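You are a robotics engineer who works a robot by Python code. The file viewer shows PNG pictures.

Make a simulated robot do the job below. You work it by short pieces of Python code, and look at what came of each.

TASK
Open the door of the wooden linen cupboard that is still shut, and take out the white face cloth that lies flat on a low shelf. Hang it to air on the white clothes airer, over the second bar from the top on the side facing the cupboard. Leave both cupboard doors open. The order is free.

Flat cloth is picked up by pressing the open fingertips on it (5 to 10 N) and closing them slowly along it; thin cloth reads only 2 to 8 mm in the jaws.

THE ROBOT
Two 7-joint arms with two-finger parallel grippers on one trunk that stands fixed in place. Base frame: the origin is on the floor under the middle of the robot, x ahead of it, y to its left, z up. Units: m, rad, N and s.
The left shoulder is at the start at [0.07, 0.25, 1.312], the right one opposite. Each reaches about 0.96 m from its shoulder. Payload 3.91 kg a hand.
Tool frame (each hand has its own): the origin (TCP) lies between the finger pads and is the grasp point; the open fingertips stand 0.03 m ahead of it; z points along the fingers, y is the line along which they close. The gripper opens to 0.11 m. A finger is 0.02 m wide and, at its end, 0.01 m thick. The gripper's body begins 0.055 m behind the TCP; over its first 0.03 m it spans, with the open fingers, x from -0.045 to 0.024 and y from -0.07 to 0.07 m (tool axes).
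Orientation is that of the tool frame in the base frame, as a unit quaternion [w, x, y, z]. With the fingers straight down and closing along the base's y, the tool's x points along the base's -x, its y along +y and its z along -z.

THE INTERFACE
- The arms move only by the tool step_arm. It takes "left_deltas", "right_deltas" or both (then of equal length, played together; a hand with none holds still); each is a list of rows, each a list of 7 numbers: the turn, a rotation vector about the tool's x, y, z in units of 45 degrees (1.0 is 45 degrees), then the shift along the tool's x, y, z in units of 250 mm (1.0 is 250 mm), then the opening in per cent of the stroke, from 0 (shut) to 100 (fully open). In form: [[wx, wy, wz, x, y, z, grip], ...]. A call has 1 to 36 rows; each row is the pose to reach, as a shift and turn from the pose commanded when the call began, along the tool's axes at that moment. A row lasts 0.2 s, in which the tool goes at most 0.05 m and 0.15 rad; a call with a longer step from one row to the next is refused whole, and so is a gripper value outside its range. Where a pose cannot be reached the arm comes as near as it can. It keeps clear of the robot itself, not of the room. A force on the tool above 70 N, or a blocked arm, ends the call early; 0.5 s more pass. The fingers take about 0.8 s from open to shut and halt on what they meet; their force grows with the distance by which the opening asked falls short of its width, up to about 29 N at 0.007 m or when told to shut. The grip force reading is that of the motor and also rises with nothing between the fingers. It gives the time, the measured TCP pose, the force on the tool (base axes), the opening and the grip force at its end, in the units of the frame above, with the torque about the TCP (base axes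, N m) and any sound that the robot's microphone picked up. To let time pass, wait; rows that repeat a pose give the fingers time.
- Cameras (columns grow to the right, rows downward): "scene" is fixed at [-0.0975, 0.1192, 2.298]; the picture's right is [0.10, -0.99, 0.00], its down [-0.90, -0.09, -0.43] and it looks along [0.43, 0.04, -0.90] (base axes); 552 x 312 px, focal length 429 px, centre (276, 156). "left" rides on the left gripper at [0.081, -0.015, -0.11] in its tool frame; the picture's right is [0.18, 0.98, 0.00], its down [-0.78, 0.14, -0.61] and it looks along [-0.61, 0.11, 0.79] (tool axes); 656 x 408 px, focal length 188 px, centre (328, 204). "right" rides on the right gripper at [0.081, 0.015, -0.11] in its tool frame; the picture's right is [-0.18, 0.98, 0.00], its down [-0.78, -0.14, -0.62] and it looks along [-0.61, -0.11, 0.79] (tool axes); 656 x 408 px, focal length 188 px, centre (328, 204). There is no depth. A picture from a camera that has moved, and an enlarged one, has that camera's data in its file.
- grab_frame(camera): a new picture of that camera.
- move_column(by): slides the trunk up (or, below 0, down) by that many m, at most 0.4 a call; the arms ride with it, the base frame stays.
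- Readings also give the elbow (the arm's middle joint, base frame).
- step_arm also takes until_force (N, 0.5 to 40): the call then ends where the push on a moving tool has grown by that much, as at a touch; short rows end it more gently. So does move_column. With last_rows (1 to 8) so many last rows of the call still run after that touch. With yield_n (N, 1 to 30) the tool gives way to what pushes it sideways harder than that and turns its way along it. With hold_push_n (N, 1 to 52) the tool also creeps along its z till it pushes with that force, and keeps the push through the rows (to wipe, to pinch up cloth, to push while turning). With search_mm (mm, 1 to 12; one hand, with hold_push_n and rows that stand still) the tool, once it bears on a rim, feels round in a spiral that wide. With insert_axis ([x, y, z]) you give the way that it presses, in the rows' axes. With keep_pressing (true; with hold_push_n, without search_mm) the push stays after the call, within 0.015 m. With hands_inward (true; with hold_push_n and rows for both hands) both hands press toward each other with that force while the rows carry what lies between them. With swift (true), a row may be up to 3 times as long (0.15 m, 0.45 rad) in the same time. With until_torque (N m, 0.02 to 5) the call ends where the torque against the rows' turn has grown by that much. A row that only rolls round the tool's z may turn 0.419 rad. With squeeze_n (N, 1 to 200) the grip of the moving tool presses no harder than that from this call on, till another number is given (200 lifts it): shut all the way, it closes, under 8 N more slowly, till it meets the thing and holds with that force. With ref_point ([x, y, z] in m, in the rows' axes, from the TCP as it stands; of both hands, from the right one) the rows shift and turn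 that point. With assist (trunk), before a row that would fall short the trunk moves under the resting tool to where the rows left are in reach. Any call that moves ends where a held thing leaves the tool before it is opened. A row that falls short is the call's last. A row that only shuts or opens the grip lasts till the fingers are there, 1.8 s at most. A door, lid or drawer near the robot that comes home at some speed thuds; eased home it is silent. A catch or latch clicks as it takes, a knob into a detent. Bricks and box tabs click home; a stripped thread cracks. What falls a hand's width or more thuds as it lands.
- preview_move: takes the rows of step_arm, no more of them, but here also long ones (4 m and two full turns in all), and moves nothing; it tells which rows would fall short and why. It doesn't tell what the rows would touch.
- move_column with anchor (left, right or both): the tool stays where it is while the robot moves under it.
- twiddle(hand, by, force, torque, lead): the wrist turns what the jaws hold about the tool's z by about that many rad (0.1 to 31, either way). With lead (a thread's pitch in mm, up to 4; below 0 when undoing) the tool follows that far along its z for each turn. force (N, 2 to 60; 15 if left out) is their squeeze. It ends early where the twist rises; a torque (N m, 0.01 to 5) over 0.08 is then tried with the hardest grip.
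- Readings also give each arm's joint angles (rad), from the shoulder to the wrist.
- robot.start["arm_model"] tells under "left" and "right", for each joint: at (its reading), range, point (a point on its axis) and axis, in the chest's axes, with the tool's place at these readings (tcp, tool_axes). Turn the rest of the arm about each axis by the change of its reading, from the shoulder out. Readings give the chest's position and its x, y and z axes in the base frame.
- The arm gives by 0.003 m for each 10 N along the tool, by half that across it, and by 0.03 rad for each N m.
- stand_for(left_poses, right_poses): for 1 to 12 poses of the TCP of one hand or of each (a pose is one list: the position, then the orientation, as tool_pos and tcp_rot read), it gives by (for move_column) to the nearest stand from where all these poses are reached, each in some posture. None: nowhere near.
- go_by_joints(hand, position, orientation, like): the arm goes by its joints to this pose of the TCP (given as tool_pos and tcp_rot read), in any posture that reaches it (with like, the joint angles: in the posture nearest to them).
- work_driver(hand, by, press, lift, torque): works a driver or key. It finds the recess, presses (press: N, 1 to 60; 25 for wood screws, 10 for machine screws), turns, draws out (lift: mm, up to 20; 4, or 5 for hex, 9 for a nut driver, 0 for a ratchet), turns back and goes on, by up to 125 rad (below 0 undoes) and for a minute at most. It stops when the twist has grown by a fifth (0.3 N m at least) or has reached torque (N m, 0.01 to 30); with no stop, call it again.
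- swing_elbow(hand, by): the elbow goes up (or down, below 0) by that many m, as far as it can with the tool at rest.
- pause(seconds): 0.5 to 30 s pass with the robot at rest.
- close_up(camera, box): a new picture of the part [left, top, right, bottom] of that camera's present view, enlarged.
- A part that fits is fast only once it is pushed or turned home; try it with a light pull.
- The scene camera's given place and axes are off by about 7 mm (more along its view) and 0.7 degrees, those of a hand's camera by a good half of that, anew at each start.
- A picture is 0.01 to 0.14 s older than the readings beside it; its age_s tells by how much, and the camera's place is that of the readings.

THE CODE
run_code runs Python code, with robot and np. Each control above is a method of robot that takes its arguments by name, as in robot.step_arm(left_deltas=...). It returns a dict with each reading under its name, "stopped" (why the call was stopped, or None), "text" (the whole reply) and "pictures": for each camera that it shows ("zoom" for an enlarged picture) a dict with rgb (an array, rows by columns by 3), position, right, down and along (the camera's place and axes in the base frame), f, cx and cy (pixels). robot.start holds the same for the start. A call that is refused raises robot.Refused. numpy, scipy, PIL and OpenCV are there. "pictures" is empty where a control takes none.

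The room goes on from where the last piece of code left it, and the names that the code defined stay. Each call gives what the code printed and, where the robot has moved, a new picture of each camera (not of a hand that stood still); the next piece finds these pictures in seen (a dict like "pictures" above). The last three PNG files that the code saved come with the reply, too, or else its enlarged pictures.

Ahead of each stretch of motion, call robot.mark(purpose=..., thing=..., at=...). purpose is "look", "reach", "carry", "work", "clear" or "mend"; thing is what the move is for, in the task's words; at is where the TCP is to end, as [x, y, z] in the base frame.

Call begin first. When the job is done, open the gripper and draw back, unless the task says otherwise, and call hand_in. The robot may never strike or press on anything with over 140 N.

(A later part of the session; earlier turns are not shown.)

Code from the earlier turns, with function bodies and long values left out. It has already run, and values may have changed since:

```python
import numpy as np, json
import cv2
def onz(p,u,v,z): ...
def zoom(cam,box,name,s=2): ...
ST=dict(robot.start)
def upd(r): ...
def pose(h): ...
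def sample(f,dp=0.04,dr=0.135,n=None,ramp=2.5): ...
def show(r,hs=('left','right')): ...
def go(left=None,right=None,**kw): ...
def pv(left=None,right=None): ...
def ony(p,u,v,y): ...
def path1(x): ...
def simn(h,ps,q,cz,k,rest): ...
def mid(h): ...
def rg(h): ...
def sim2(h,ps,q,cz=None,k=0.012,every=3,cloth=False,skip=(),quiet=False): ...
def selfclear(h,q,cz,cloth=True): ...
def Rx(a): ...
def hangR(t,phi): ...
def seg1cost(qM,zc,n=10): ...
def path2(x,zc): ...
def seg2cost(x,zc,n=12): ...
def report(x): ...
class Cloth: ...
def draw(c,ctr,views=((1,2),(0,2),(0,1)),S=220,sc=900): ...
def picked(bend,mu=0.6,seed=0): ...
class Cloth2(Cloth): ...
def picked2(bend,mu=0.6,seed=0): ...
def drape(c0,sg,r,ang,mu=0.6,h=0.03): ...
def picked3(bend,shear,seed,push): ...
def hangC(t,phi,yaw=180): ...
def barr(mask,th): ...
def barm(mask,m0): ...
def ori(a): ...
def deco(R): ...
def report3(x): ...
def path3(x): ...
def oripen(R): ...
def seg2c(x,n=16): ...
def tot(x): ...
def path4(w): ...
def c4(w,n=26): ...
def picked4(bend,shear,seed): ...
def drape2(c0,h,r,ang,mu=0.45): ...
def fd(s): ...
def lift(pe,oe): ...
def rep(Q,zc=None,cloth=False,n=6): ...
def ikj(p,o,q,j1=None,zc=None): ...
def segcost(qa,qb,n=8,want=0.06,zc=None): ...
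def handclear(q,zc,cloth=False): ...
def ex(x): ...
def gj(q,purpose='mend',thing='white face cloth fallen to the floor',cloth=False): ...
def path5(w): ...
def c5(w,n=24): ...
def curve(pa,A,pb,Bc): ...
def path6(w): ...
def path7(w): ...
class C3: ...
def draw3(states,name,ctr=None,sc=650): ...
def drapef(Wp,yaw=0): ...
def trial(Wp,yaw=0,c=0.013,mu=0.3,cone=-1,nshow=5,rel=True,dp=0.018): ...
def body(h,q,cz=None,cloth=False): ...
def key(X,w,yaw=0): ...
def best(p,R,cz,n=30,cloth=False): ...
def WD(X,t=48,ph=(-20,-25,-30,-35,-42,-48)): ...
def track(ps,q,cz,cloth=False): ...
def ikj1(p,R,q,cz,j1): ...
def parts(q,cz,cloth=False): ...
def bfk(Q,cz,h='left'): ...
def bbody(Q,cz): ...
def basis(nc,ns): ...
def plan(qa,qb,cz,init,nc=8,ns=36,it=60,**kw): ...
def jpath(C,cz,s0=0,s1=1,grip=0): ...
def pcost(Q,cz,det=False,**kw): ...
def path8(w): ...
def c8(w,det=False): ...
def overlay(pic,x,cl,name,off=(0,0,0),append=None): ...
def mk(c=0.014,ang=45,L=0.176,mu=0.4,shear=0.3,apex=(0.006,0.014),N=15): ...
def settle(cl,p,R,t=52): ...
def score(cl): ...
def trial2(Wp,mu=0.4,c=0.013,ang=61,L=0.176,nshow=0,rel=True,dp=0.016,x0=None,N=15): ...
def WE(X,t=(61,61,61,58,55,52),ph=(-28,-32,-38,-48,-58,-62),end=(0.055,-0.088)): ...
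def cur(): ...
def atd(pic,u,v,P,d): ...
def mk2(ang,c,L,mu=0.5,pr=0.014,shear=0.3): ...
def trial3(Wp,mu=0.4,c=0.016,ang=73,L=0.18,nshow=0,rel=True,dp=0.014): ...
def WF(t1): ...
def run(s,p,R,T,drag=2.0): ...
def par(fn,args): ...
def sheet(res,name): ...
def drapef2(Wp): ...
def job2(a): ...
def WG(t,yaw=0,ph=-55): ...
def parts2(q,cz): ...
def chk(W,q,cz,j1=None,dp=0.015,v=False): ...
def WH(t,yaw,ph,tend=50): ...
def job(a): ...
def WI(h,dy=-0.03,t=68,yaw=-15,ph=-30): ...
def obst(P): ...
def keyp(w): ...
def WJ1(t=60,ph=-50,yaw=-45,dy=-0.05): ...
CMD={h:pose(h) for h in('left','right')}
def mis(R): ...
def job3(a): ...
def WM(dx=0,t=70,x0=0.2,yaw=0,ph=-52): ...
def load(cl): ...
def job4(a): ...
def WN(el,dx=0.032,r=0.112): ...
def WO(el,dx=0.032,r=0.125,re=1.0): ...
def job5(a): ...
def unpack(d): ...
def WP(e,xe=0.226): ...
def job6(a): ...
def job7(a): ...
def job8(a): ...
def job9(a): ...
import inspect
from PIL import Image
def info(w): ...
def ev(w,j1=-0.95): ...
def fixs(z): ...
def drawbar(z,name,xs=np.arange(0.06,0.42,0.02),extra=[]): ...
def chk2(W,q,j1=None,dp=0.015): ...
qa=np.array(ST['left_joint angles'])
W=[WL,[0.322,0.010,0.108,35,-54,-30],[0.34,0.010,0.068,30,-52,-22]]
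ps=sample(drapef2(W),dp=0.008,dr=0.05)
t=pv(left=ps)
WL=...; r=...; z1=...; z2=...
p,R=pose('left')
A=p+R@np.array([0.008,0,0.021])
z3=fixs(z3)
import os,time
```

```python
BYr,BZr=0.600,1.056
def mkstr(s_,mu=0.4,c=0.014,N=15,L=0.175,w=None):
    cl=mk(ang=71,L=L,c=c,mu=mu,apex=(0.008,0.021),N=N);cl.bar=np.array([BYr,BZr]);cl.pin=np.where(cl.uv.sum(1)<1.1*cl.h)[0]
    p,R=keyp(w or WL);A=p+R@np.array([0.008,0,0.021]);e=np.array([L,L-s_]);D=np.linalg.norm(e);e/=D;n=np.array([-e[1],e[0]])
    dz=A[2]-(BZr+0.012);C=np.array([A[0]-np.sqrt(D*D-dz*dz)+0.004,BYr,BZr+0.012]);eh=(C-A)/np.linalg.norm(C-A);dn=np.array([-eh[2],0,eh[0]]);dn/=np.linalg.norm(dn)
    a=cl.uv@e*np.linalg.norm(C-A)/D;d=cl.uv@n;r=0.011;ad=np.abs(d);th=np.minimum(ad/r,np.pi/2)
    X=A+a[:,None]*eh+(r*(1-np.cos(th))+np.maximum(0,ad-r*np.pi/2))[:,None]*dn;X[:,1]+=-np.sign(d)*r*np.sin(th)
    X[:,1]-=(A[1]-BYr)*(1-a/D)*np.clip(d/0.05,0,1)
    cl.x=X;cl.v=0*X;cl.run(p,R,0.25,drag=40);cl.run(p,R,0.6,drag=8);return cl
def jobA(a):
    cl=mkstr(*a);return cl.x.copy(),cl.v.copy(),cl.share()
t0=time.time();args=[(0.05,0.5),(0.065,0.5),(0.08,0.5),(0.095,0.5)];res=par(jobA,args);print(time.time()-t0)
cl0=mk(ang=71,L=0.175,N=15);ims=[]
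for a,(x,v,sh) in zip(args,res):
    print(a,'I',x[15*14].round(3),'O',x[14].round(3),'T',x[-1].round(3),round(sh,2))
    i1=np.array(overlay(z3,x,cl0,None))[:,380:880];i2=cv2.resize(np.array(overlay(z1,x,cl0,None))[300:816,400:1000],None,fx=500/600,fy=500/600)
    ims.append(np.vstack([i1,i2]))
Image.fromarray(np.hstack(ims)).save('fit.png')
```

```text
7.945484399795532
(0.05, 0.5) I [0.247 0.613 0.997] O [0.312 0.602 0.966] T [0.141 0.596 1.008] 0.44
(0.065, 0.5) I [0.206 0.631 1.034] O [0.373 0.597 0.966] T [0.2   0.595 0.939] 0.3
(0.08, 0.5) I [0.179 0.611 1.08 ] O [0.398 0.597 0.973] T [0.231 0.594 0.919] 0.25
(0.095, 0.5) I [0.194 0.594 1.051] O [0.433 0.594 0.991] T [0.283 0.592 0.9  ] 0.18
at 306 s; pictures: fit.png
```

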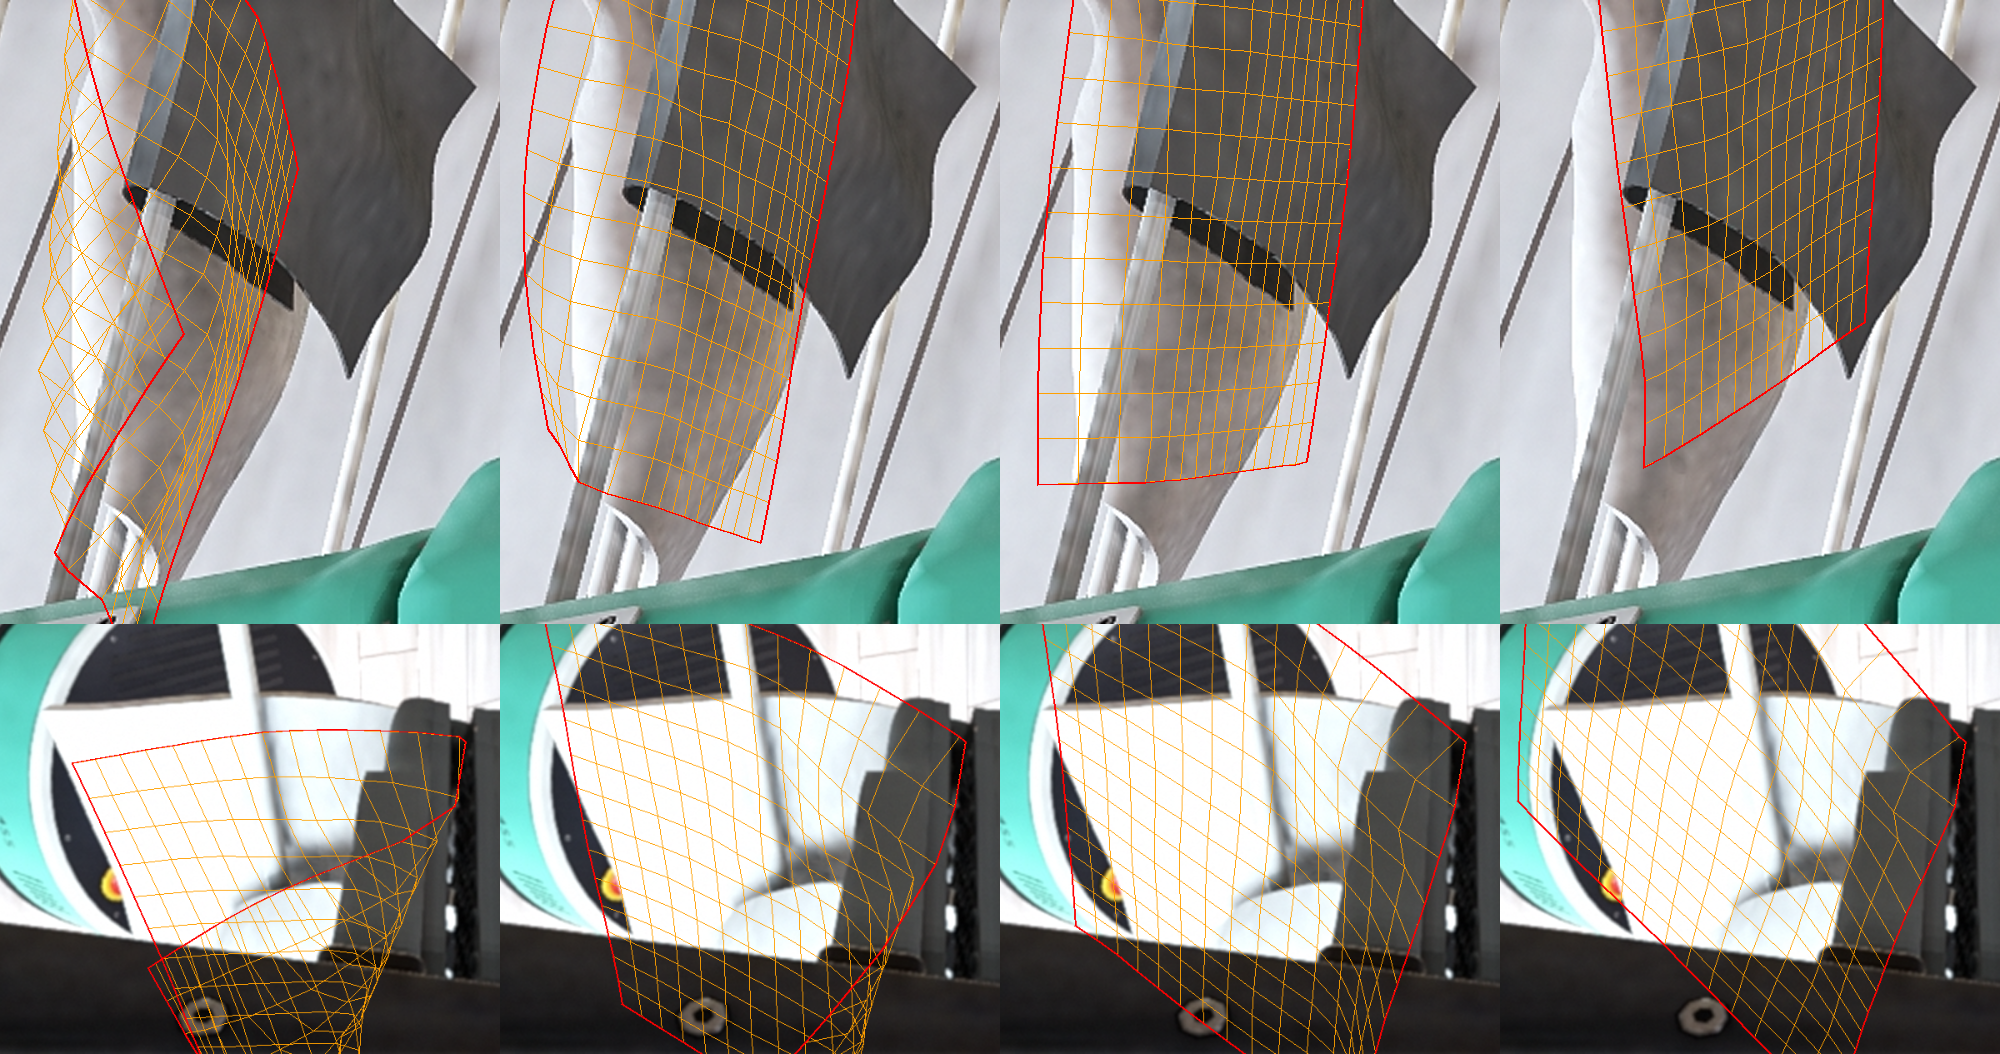

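```python
args=[(0.055,0.5),(0.06,0.5),(0.06,0.8),(0.068,0.8),(0.055,0.5,0.011),(0.062,0.8,0.011)];res=par(jobA,args);ims=[]
for a,(x,v,sh) in zip(args,res):
    print(a,'I',x[15*14].round(3),'O',x[14].round(3),'T',x[-1].round(3),round(sh,2),np.abs(v).max().round(4))
    i1=np.array(overlay(z3,x,cl0,None))[:,380:880];i2=cv2.resize(np.array(overlay(z1,x,cl0,None))[300:816,400:1000],None,fx=500/600,fy=500/600)
    ims.append(cv2.resize(np.vstack([i1,i2]),None,fx=0.66,fy=0.66,interpolation=cv2.INTER_AREA))
Image.fromarray(np.hstack(ims)).save('fit.png')
```

```text
(0.055, 0.5) I [0.247 0.613 0.998] O [0.312 0.602 0.966] T [0.142 0.596 1.007] 0.44 0.0043
(0.06, 0.5) I [0.227 0.618 1.013] O [0.345 0.598 0.963] T [0.17  0.597 0.968] 0.38 0.1183
(0.06, 0.8) I [0.243 0.62  0.999] O [0.309 0.595 0.966] T [0.139 0.597 1.007] 0.41 0.0073
(0.068, 0.8) I [0.229 0.62  1.011] O [0.336 0.598 0.963] T [0.161 0.597 0.976] 0.38 0.112
(0.055, 0.5, 0.011) I [0.24  0.6   1.005] O [0.335 0.593 0.963] T [0.162 0.606 0.984] 0.44 0.0282
(0.062, 0.8, 0.011) I [0.238 0.605 1.005] O [0.333 0.591 0.964] T [0.159 0.597 0.983] 0.4 0.0516
at 306 s; pictures: fit.png
```

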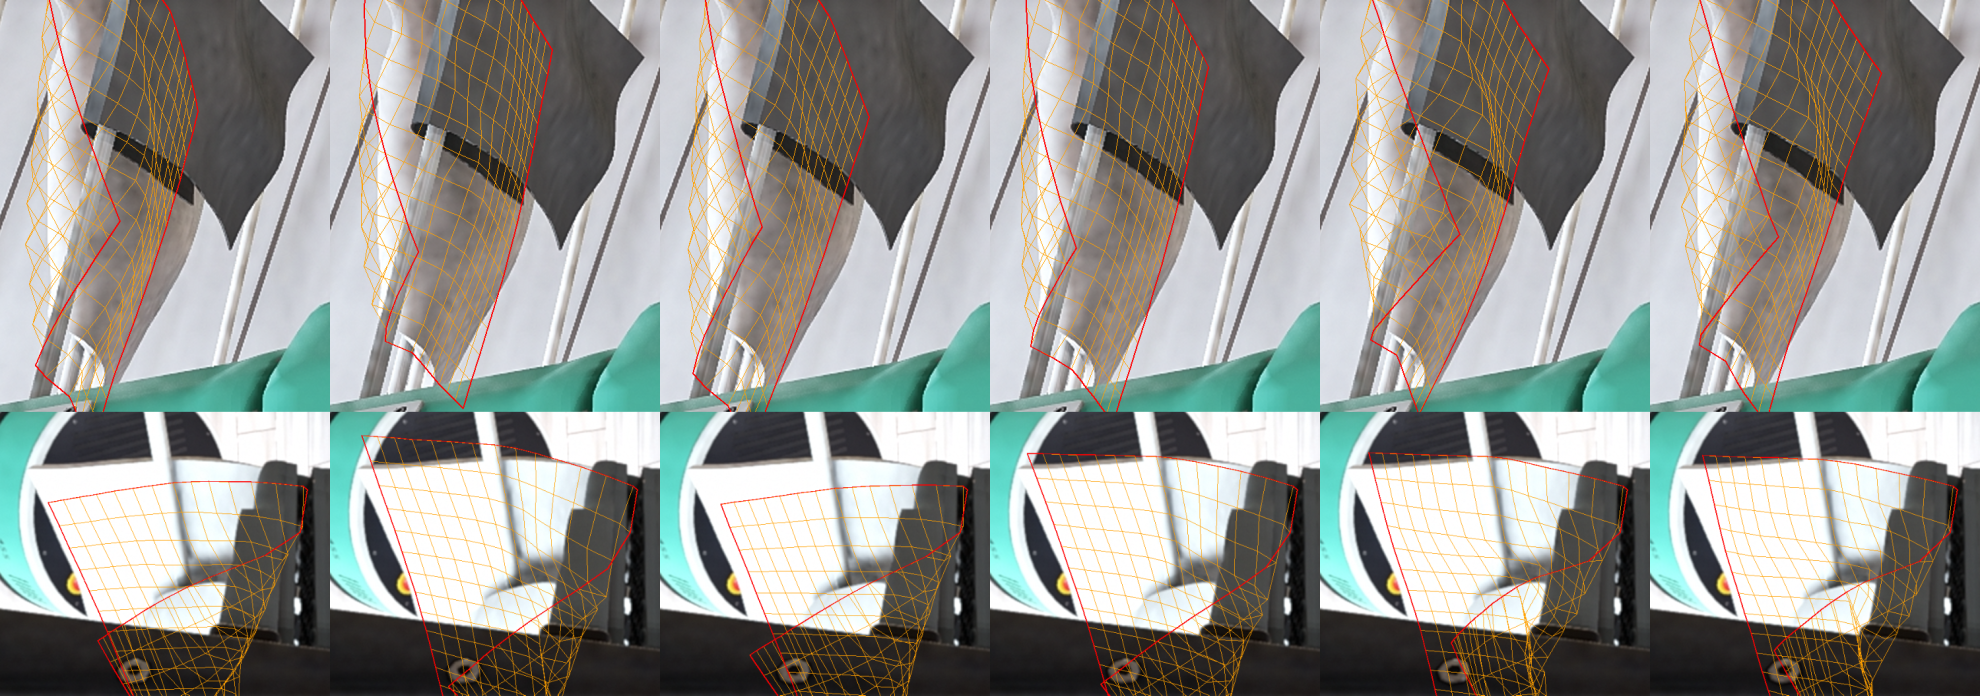

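```python
def jobE(a):
    st,mu2,W=a;cl=mkstr(*st);cl.mu=mu2;S=[(cl.x.copy(),cl.T)]
    ps=sample(drapef2([WL]+W),dp=0.009,dr=0.05);idx=set(np.linspace(0,len(ps)-1,4).astype(int)[1:])
    for i,(p,R,g) in enumerate(ps):
        cl.run(p,R,0.2)
        if i in idx:S.append((cl.x.copy(),cl.T))
    cl.run(p,R,0.4);sh=cl.share();x=cl.x.copy();cl.held=False;cl.run(p,R,0.2);S.append((cl.x.copy(),cl.T));cl.run(p,R,1.0);S.append((cl.x.copy(),cl.T))
    return S,(st,mu2,W[-1],'held share',round(sh,2),'Oz,Tz,Iz',(x[[14,-1,210],2]-BZr).round(3),'end',round(cl.share(),2),round(float((cl.x[:,2]@cl.m)/cl.m.sum()-BZr),3))
X=0.26
E1=[[0.343,0.04,0.058,32,-54,-16],[0.343,0.068,0.025,34,-54,-8]]
E2=[[0.345,0.034,0.05,32,-54,-16],[0.348,0.052,0.018,34,-54,-8]]
E3=[[0.34,0.045,0.06,32,-54,-16],[0.338,0.085,0.025,34,-52,-8]]
qa=np.array(ST['left_joint angles'])
for E in (E1,E2,E3):chk2([WL]+E,qa,-0.95);info(E[-1])
t0=time.time()
res=par(jobE,[(st,mu,E) for st,mu in (((0.055,0.5,0.011),0.5),((0.062,0.8,0.011),0.8)) for E in (E1,E2,E3)]);print(time.time()-t0)
sheet(res[:3],'e1.png');sheet(res[3:],'e2.png')
```

```text
0 [0.34  0.013 0.068] [-0.95  1.33  0.47  1.31 -0.58  1.43 -0.89] {'fore': 0.108, 'wrist': 0.095, 'hand': 0.142, 'body': 0.102, 'finger': 0.055, 'cam': 0.162} 0.074
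2 [0.343 0.033 0.062] [-0.9   1.32  0.4   1.23 -0.51  1.43 -0.9 ] {'fore': 0.094, 'wrist': 0.081, 'hand': 0.123, 'body': 0.096, 'finger': 0.059, 'cam': 0.139} 0.07
4 [0.343 0.055 0.045] [-0.84  1.29  0.34  1.17 -0.47  1.39 -0.91] {'fore': 0.09, 'wrist': 0.077, 'hand': 0.099, 'body': 0.073, 'finger': 0.065, 'cam': 0.113} 0.062
6 [0.343 0.067 0.027] [-0.78  1.26  0.27  1.12 -0.45  1.36 -0.92] {'fore': 0.093, 'wrist': 0.08, 'hand': 0.08, 'body': 0.057, 'finger': 0.064, 'cam': 0.091} 0.053
me 2.8714175746475224e-05
[0.343, 0.068, 0.025, 34, -54, -8] x [0.88 0.33 0.33] y [-0.08 -0.58  0.81] z [ 0.46 -0.74 -0.49] diag [-0.69 -0.56 -0.47]
0 [0.341 0.013 0.067] [-0.95  1.33  0.47  1.31 -0.58  1.43 -0.89] {'fore': 0.108, 'wrist': 0.095, 'hand': 0.141, 'body': 0.102, 'finger': 0.054, 'cam': 0.161} 0.075
2 [0.344 0.031 0.053] [-0.87  1.33  0.35  1.23 -0.49  1.41 -0.92] {'fore': 0.1, 'wrist': 0.087, 'hand': 0.117, 'body': 0.092, 'finger': 0.052, 'cam': 0.132} 0.069
4 [0.347 0.048 0.029] [-0.8   1.28  0.27  1.18 -0.44  1.33 -0.92] {'fore': 0.099, 'wrist': 0.086, 'hand': 0.09, 'body': 0.072, 'finger': 0.049, 'cam': 0.1} 0.057
6 [0.348 0.052 0.018] [-0.78  1.26  0.24  1.16 -0.44  1.3  -0.92] {'fore': 0.088, 'wrist': 0.075, 'hand': 0.081, 'body': 0.067, 'finger': 0.046, 'cam': 0.088} 0.052
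me 2.3196769798142795e-05
[0.348, 0.052, 0.018, 34, -54, -8] x [0.88 0.33 0.33] y [-0.08 -0.58  0.81] z [ 0.46 -0.74 -0.49] diag [-0.69 -0.56 -0.47]
0 [0.34  0.013 0.068] [-0.95  1.32  0.47  1.31 -0.58  1.44 -0.89] {'fore': 0.108, 'wrist': 0.095, 'hand': 0.142, 'body': 0.102, 'finger': 0.055, 'cam': 0.162} 0.074
2 [0.34  0.034 0.064] [-0.91  1.32  0.42  1.23 -0.53  1.44 -0.9 ] {'fore': 0.092, 'wrist': 0.079, 'hand': 0.125, 'body': 0.097, 'finger': 0.062, 'cam': 0.141} 0.071
4 [0.34  0.058 0.053] [-0.86  1.3   0.36  1.16 -0.48  1.43 -0.91] {'fore': 0.081, 'wrist': 0.068, 'hand': 0.104, 'body': 0.075, 'finger': 0.072, 'cam': 0.119} 0.064
6 [0.339 0.078 0.034] [-0.79  1.28  0.29  1.09 -0.46  1.39 -0.94] {'fore': 0.083, 'wrist': 0.07, 'hand': 0.082, 'body': 0.053, 'finger': 0.077, 'cam': 0.097} 0.056
8 [0.338 0.085 0.025] [-0.76  1.26  0.26  1.07 -0.46  1.37 -0.95] {'fore': 0.086, 'wrist': 0.073, 'hand': 0.074, 'body': 0.045, 'finger': 0.079, 'cam': 0.088} 0.052
me 0.000153630997715027
[0.338, 0.085, 0.025, 34, -52, -8] x [0.88 0.32 0.34] y [-0.09 -0.61  0.79] z [ 0.46 -0.72 -0.51] diag [-0.68 -0.54 -0.49]
53.663405895233154
((0.055, 0.5, 0.011), 0.5, [0.343, 0.068, 0.025, 34, -54, -8], 'held share', 0.48, 'Oz,Tz,Iz', array([-0.085, -0.074, -0.066]), 'end', 0.48, -0.033)
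((0.055, 0.5, 0.011), 0.5, [0.348, 0.052, 0.018, 34, -54, -8], 'held share', 0.43, 'Oz,Tz,Iz', array([-0.101, -0.075, -0.066]), 'end', 0.38, -0.036)
((0.055, 0.5, 0.011), 0.5, [0.338, 0.085, 0.025, 34, -52, -8], 'held share', 0.51, 'Oz,Tz,Iz', array([-0.067, -0.081, -0.06 ]), 'end', 0.48, -0.033)
((0.062, 0.8, 0.011), 0.8, [0.343, 0.068, 0.025, 34, -54, -8], 'held share', 0.48, 'Oz,Tz,Iz', array([-0.085, -0.074, -0.065]), 'end', 0.47, -0.033)
((0.062, 0.8, 0.011), 0.8, [0.348, 0.052, 0.018, 34, -54, -8], 'held share', 0.44, 'Oz,Tz,Iz', array([-0.1  , -0.073, -0.068]), 'end', 0.43, -0.034)
((0.062, 0.8, 0.011), 0.8, [0.338, 0.085, 0.025, 34, -52, -8], 'held share', 0.54, 'Oz,Tz,Iz', array([-0.068, -0.075, -0.065]), 'end', 0.38, -0.033)
at 306 s; pictures: e1.png, e2.png
```

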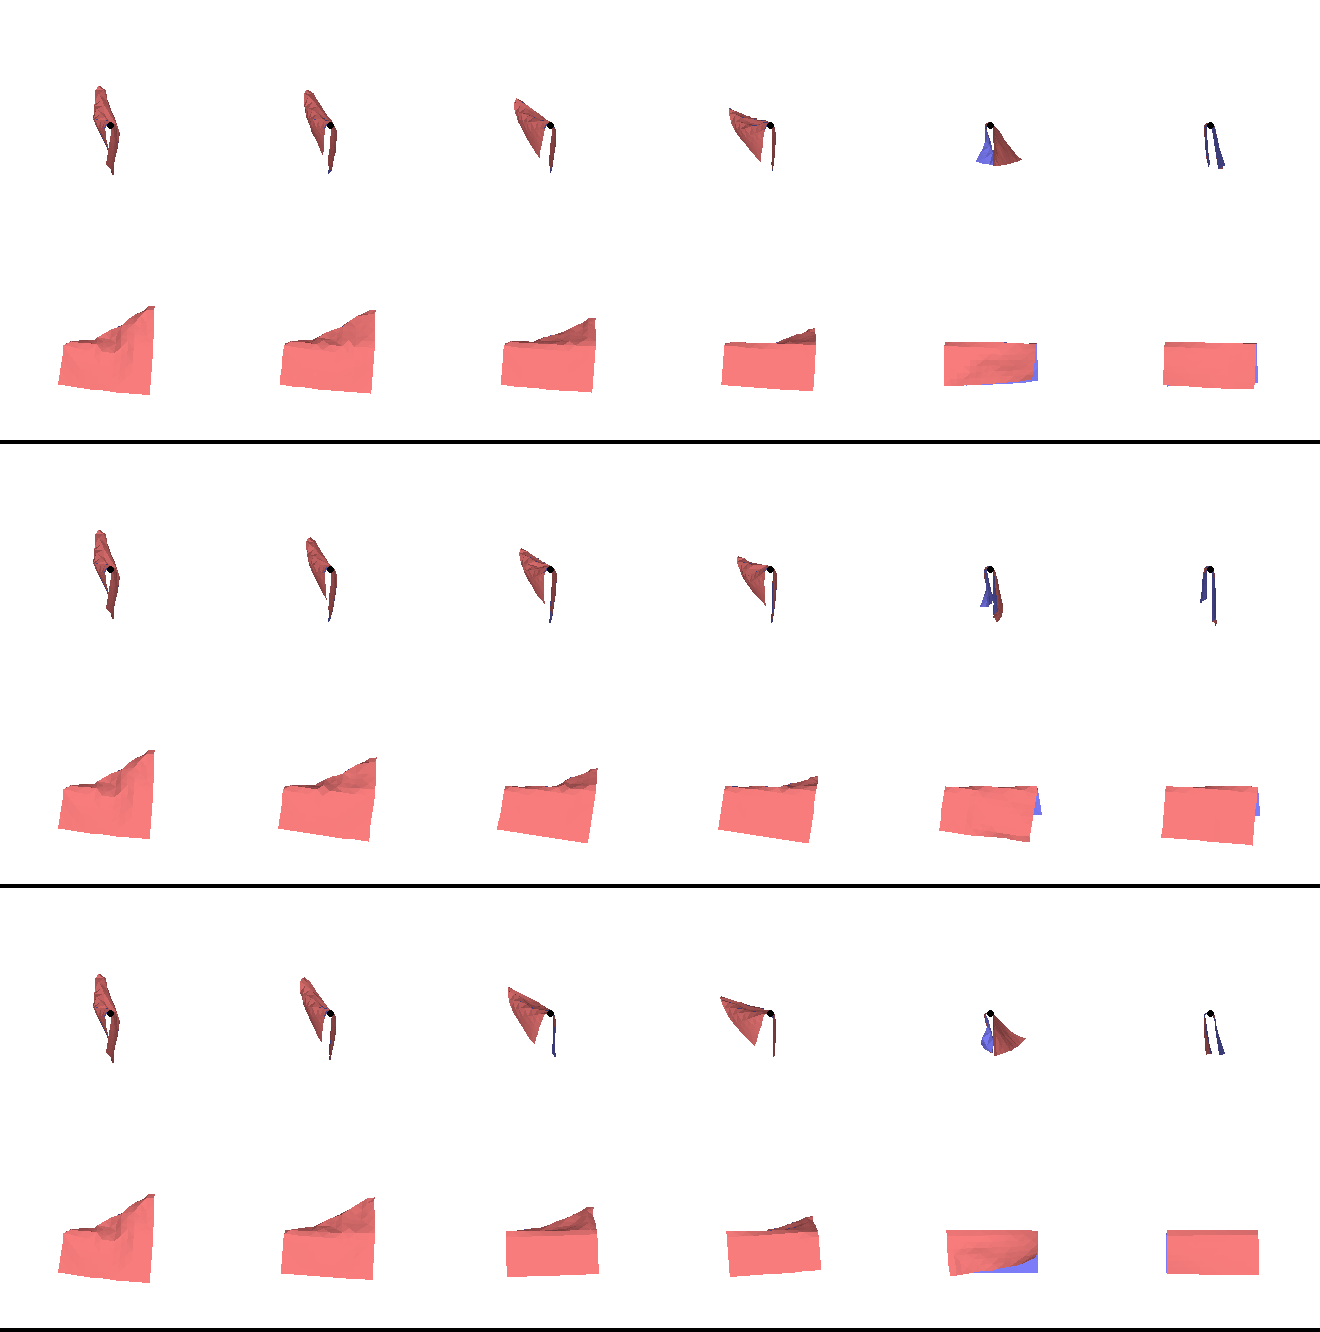

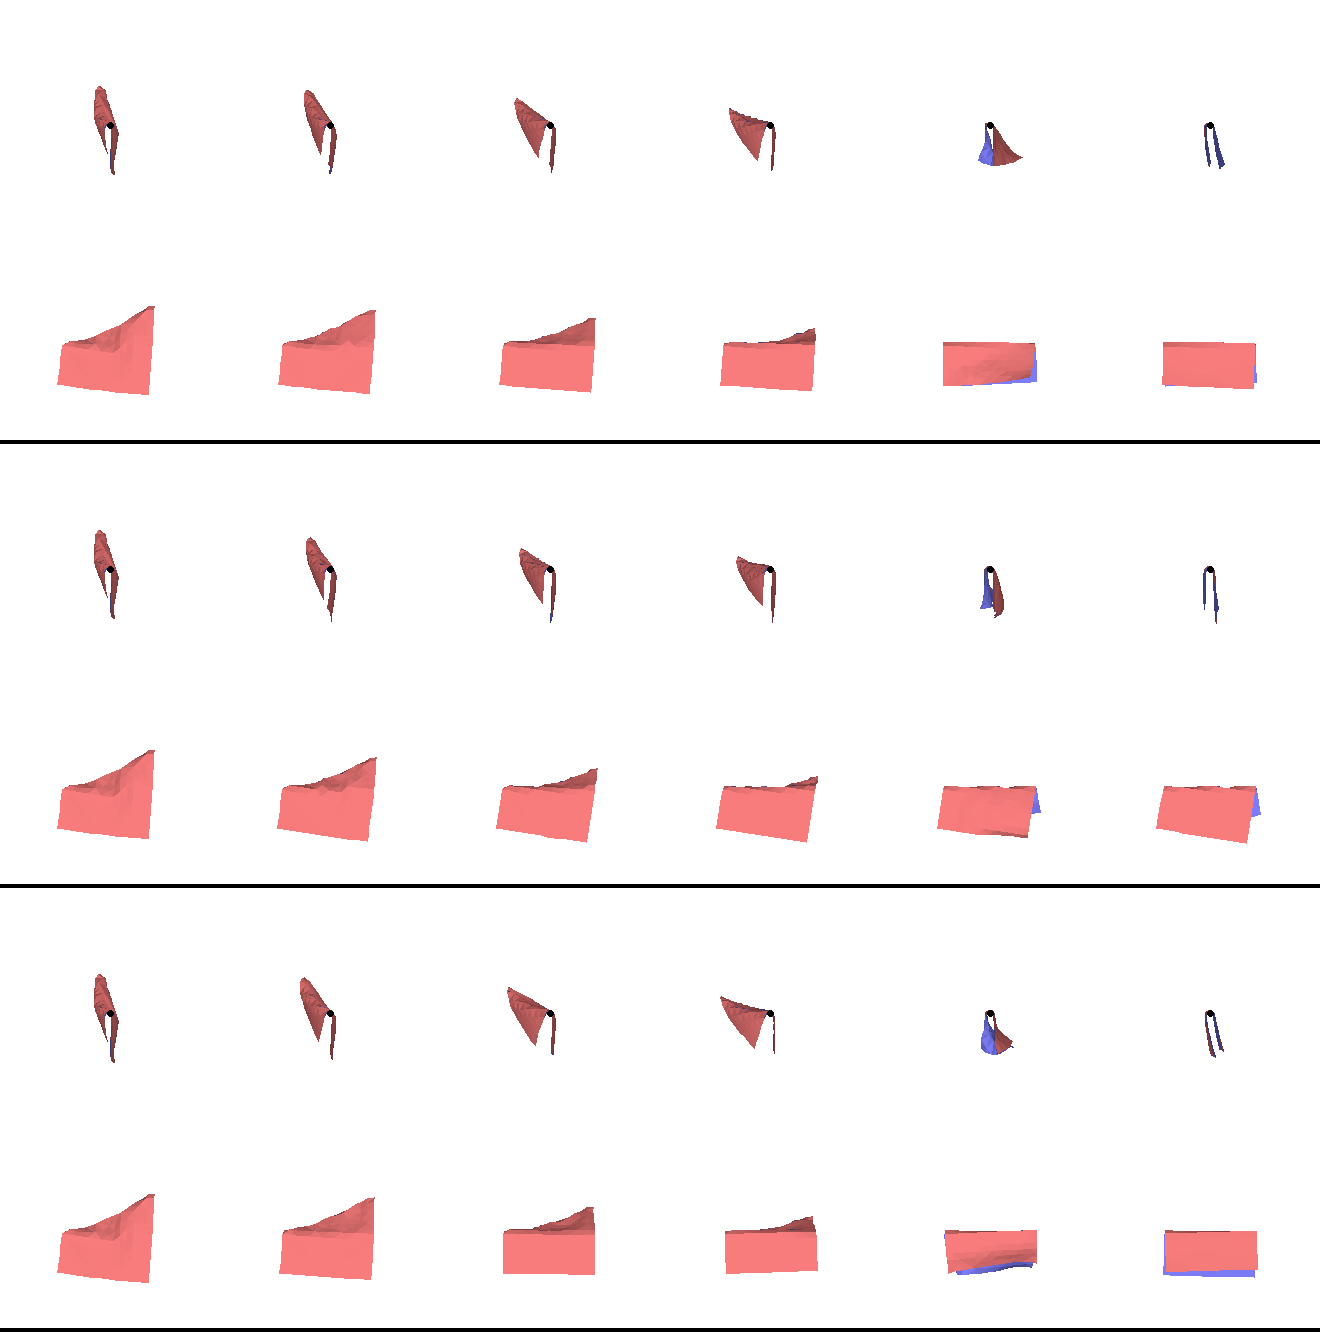

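```python
W=[WL,[0.343,0.04,0.058,32,-54,-16],[0.343,0.069,0.026,34,-54,-8]]
robot.mark(purpose="carry",thing="white face cloth",at=[float(x) for x in keyp(W[-1])[0].round(3)])
r=upd(robot.swing_elbow(hand='left',by=0.04));show(r,['left'])
CMD['left']=pose('left');CZ=ST['chest position'][2]
qa=np.array(ST['left_joint angles'])
chk2(W,qa)
ps=sample(drapef2(W),dp=0.008,dr=0.05);print(len(ps))
t=pv(left=ps)
if 'every row' in t and qa[0]<-0.9:
    r=go(left=ps);WL0=WL;WL=W[-1]
    print(parts(np.array(ST['left_joint angles']),None)['upper'])
    z1=zoom('left',[190,90,430,250],'zl.png',2)
    z2=zoom('scene',[80,165,170,255],'zs.png',2)
```

```text
t 306.7 stopped None
left tool_pos=[0.3352, 0.6352, 1.1427] tcp_rot=[0.461, 0.874, -0.055, 0.146] force=[0.7, -0.3, -0.2] wrist_torque=[-0.06, -0.01, -0.05] grip_width=0.0029 finger_force=29.1 joint angles=[-0.956, 1.312, 0.503, 1.318, -0.609, 1.452, -0.876] elbow=[0.0053, 0.642, 1.4198]
chest [0.0022, 0.0009, 1.4874] [-0.924, 0.016]
[]
0 [0.34  0.013 0.068] [-0.94  1.32  0.48  1.31 -0.59  1.44 -0.88] {'fore': 0.108, 'wrist': 0.095, 'hand': 0.142, 'body': 0.102, 'finger': 0.055, 'cam': 0.162} 0.072
2 [0.343 0.033 0.062] [-0.89  1.32  0.41  1.23 -0.53  1.43 -0.89] {'fore': 0.094, 'wrist': 0.081, 'hand': 0.123, 'body': 0.096, 'finger': 0.059, 'cam': 0.139} 0.068
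4 [0.343 0.055 0.046] [-0.84  1.29  0.35  1.17 -0.48  1.4  -0.9 ] {'fore': 0.09, 'wrist': 0.077, 'hand': 0.1, 'body': 0.074, 'finger': 0.066, 'cam': 0.113} 0.06
6 [0.343 0.068 0.028] [-0.78  1.26  0.28  1.12 -0.46  1.36 -0.91] {'fore': 0.094, 'wrist': 0.081, 'hand': 0.08, 'body': 0.057, 'finger': 0.065, 'cam': 0.091} 0.051
me 0.00019529653485379273
12
every row is in reach
t 310.0 stopped None
left tool_pos=[0.3291, 0.6891, 1.0986] tcp_rot=[0.452, 0.859, 0.074, 0.23] force=[1.0, -0.5, -1.0] wrist_torque=[-0.03, -0.05, -0.06] grip_width=0.0029 finger_force=28.9 joint angles=[-0.742, 1.192, 0.349, 1.124, -0.564, 1.391, -0.86] elbow=[-0.0137, 0.6209, 1.3665]
chest [0.0021, 0.001, 1.4873] [-0.924, 0.016]
["left joints allow a turn about the tool's z of: [2.269, -4.363]"]
0.039925253422389485
at 310 s; pictures: scene, left, zl.png, zs.png
```

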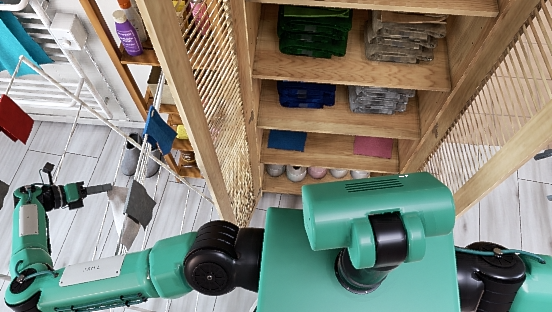

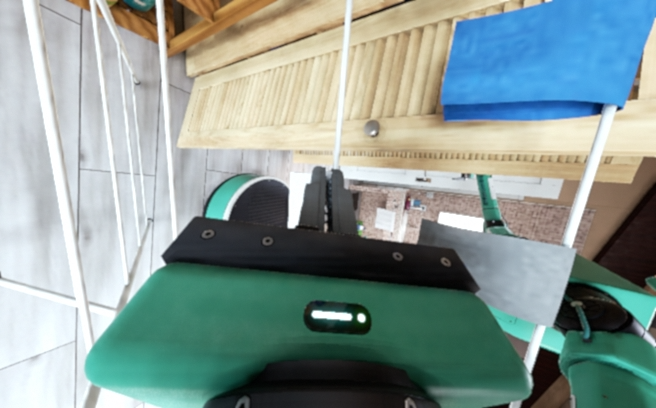

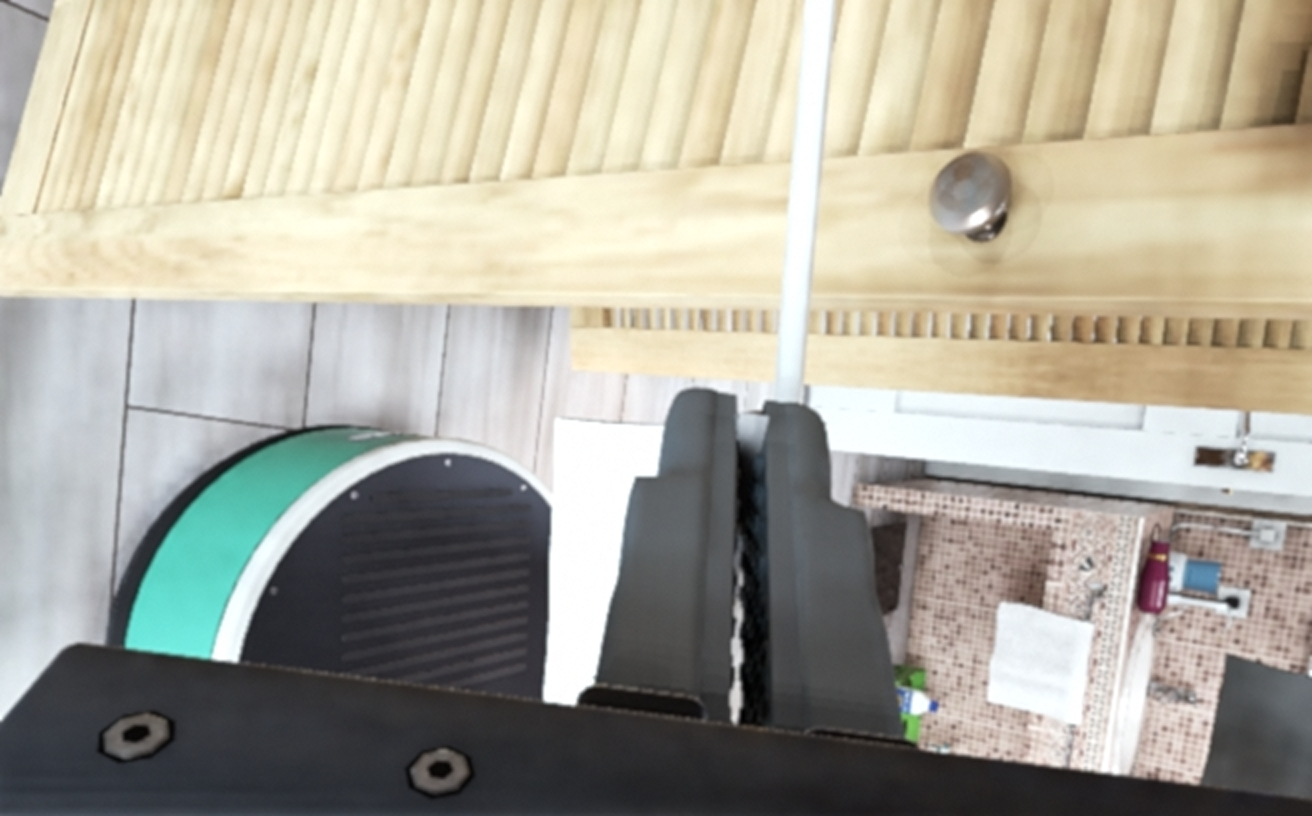

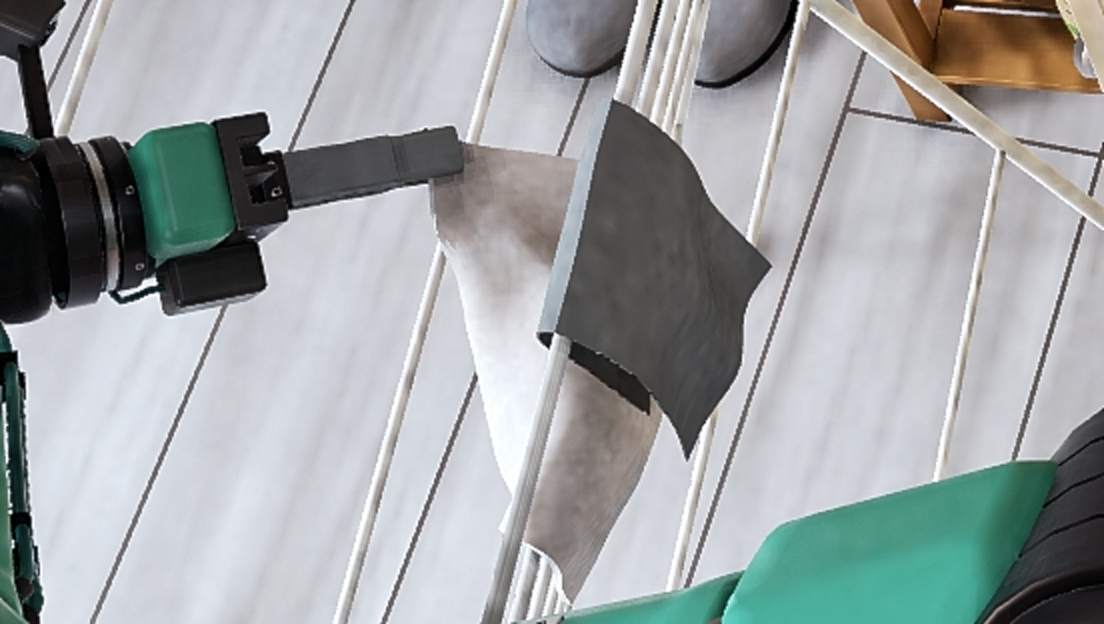

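```python
p,R=pose('left');A=p+R@np.array([0.008,0,0.021]);print('A',A.round(3))
for y in (0.59,0.6,0.61):print('O',ony(z1,556,420,y).round(3),'edge',ony(z1,543,700,y).round(3))
z3=fixs(zoom('scene',[105,205,150,265],'zs2.png',2))
z4=fixs(zoom('scene',[118,238,138,258],'zs3.png',1))
drawbar(z3,'zs2.png',extra=[A])
drawbar(z1,'zl.png',extra=[A])
```

```text
A [0.346 0.676 1.091]
O [0.342 0.59  0.974] edge [0.256 0.59  0.974]
O [0.342 0.6   0.983] edge [0.26  0.6   0.983]
O [0.343 0.61  0.992] edge [0.265 0.61  0.992]
at 310 s; pictures: zs3.png, zs2.png, zl.png
```

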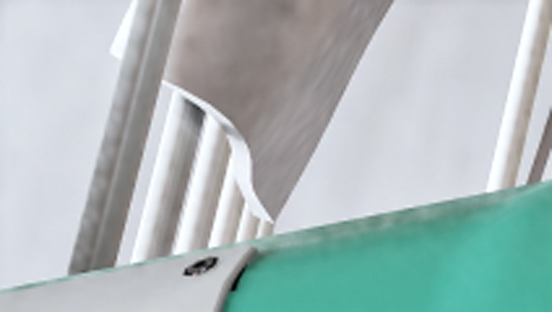

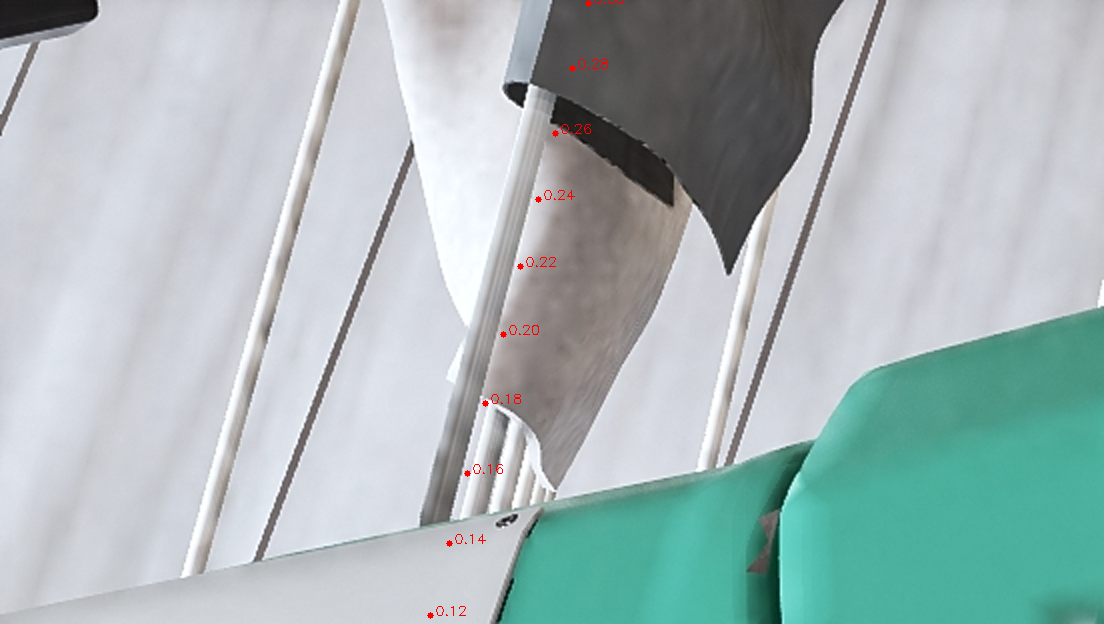

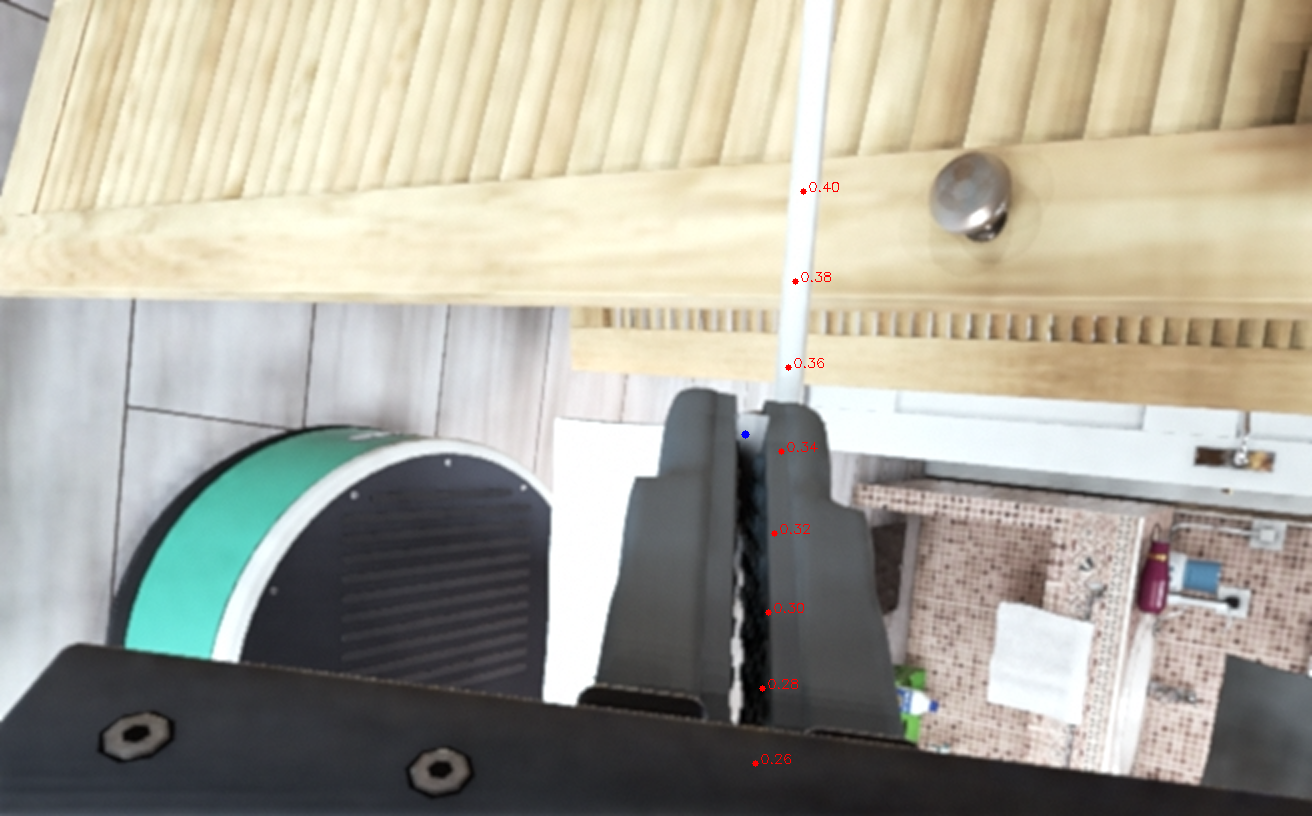

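```python
import copy
for z in (0.99,0.98,0.97,0.96):print('T',onz(z3,556,491,z).round(3),'I',onz(z3,447,378,z+0.02).round(3))
def mkNow(st):
    cl=mkstr(*st,w=WL0)
    for p,R,g in sample(drapef2([WL0,[0.343,0.04,0.058,32,-54,-16],WL]),dp=0.009,dr=0.05):cl.run(p,R,0.2)
    cl.run(p,R,0.4,drag=8);return cl
def jobN(st):
    cl=mkNow(st);return cl.x.copy(),cl.share()
sts=[(0.055,0.5,0.011),(0.062,0.5,0.011),(0.066,0.8,0.011),(0.068,0.8,0.014)]
NOW=par(jobN,sts);ims=[]
for a,(x,sh) in zip(sts,NOW):
    print(a,'I',x[15*14].round(3),'O',x[14].round(3),'T',x[-1].round(3),round(sh,2))
    i1=np.array(overlay(z3,x,cl0,None))[:,330:830];i2=cv2.resize(np.array(overlay(z1,x,cl0,None))[300:816,400:1000],None,fx=500/600,fy=500/600)
    ims.append(np.vstack([i1,i2]))
Image.fromarray(np.hstack(ims)).save('fit.png')
```

```text
T [0.171 0.598 0.99 ] I [0.197 0.631 1.01 ]
T [0.173 0.602 0.98 ] I [0.199 0.635 1.   ]
T [0.175 0.605 0.97 ] I [0.201 0.639 0.99 ]
T [0.177 0.609 0.96 ] I [0.204 0.643 0.98 ]
(0.055, 0.5, 0.011) I [0.22  0.621 0.99 ] O [0.344 0.594 0.972] T [0.169 0.595 0.982] 0.48
(0.062, 0.5, 0.011) I [0.213 0.621 0.999] O [0.352 0.593 0.972] T [0.176 0.594 0.971] 0.46
(0.066, 0.8, 0.011) I [0.216 0.628 0.991] O [0.339 0.593 0.972] T [0.164 0.594 0.983] 0.49
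(0.068, 0.8, 0.014) I [0.19  0.636 1.024] O [0.375 0.59  0.976] T [0.202 0.592 0.947] 0.39
at 310 s; pictures: fit.png
```

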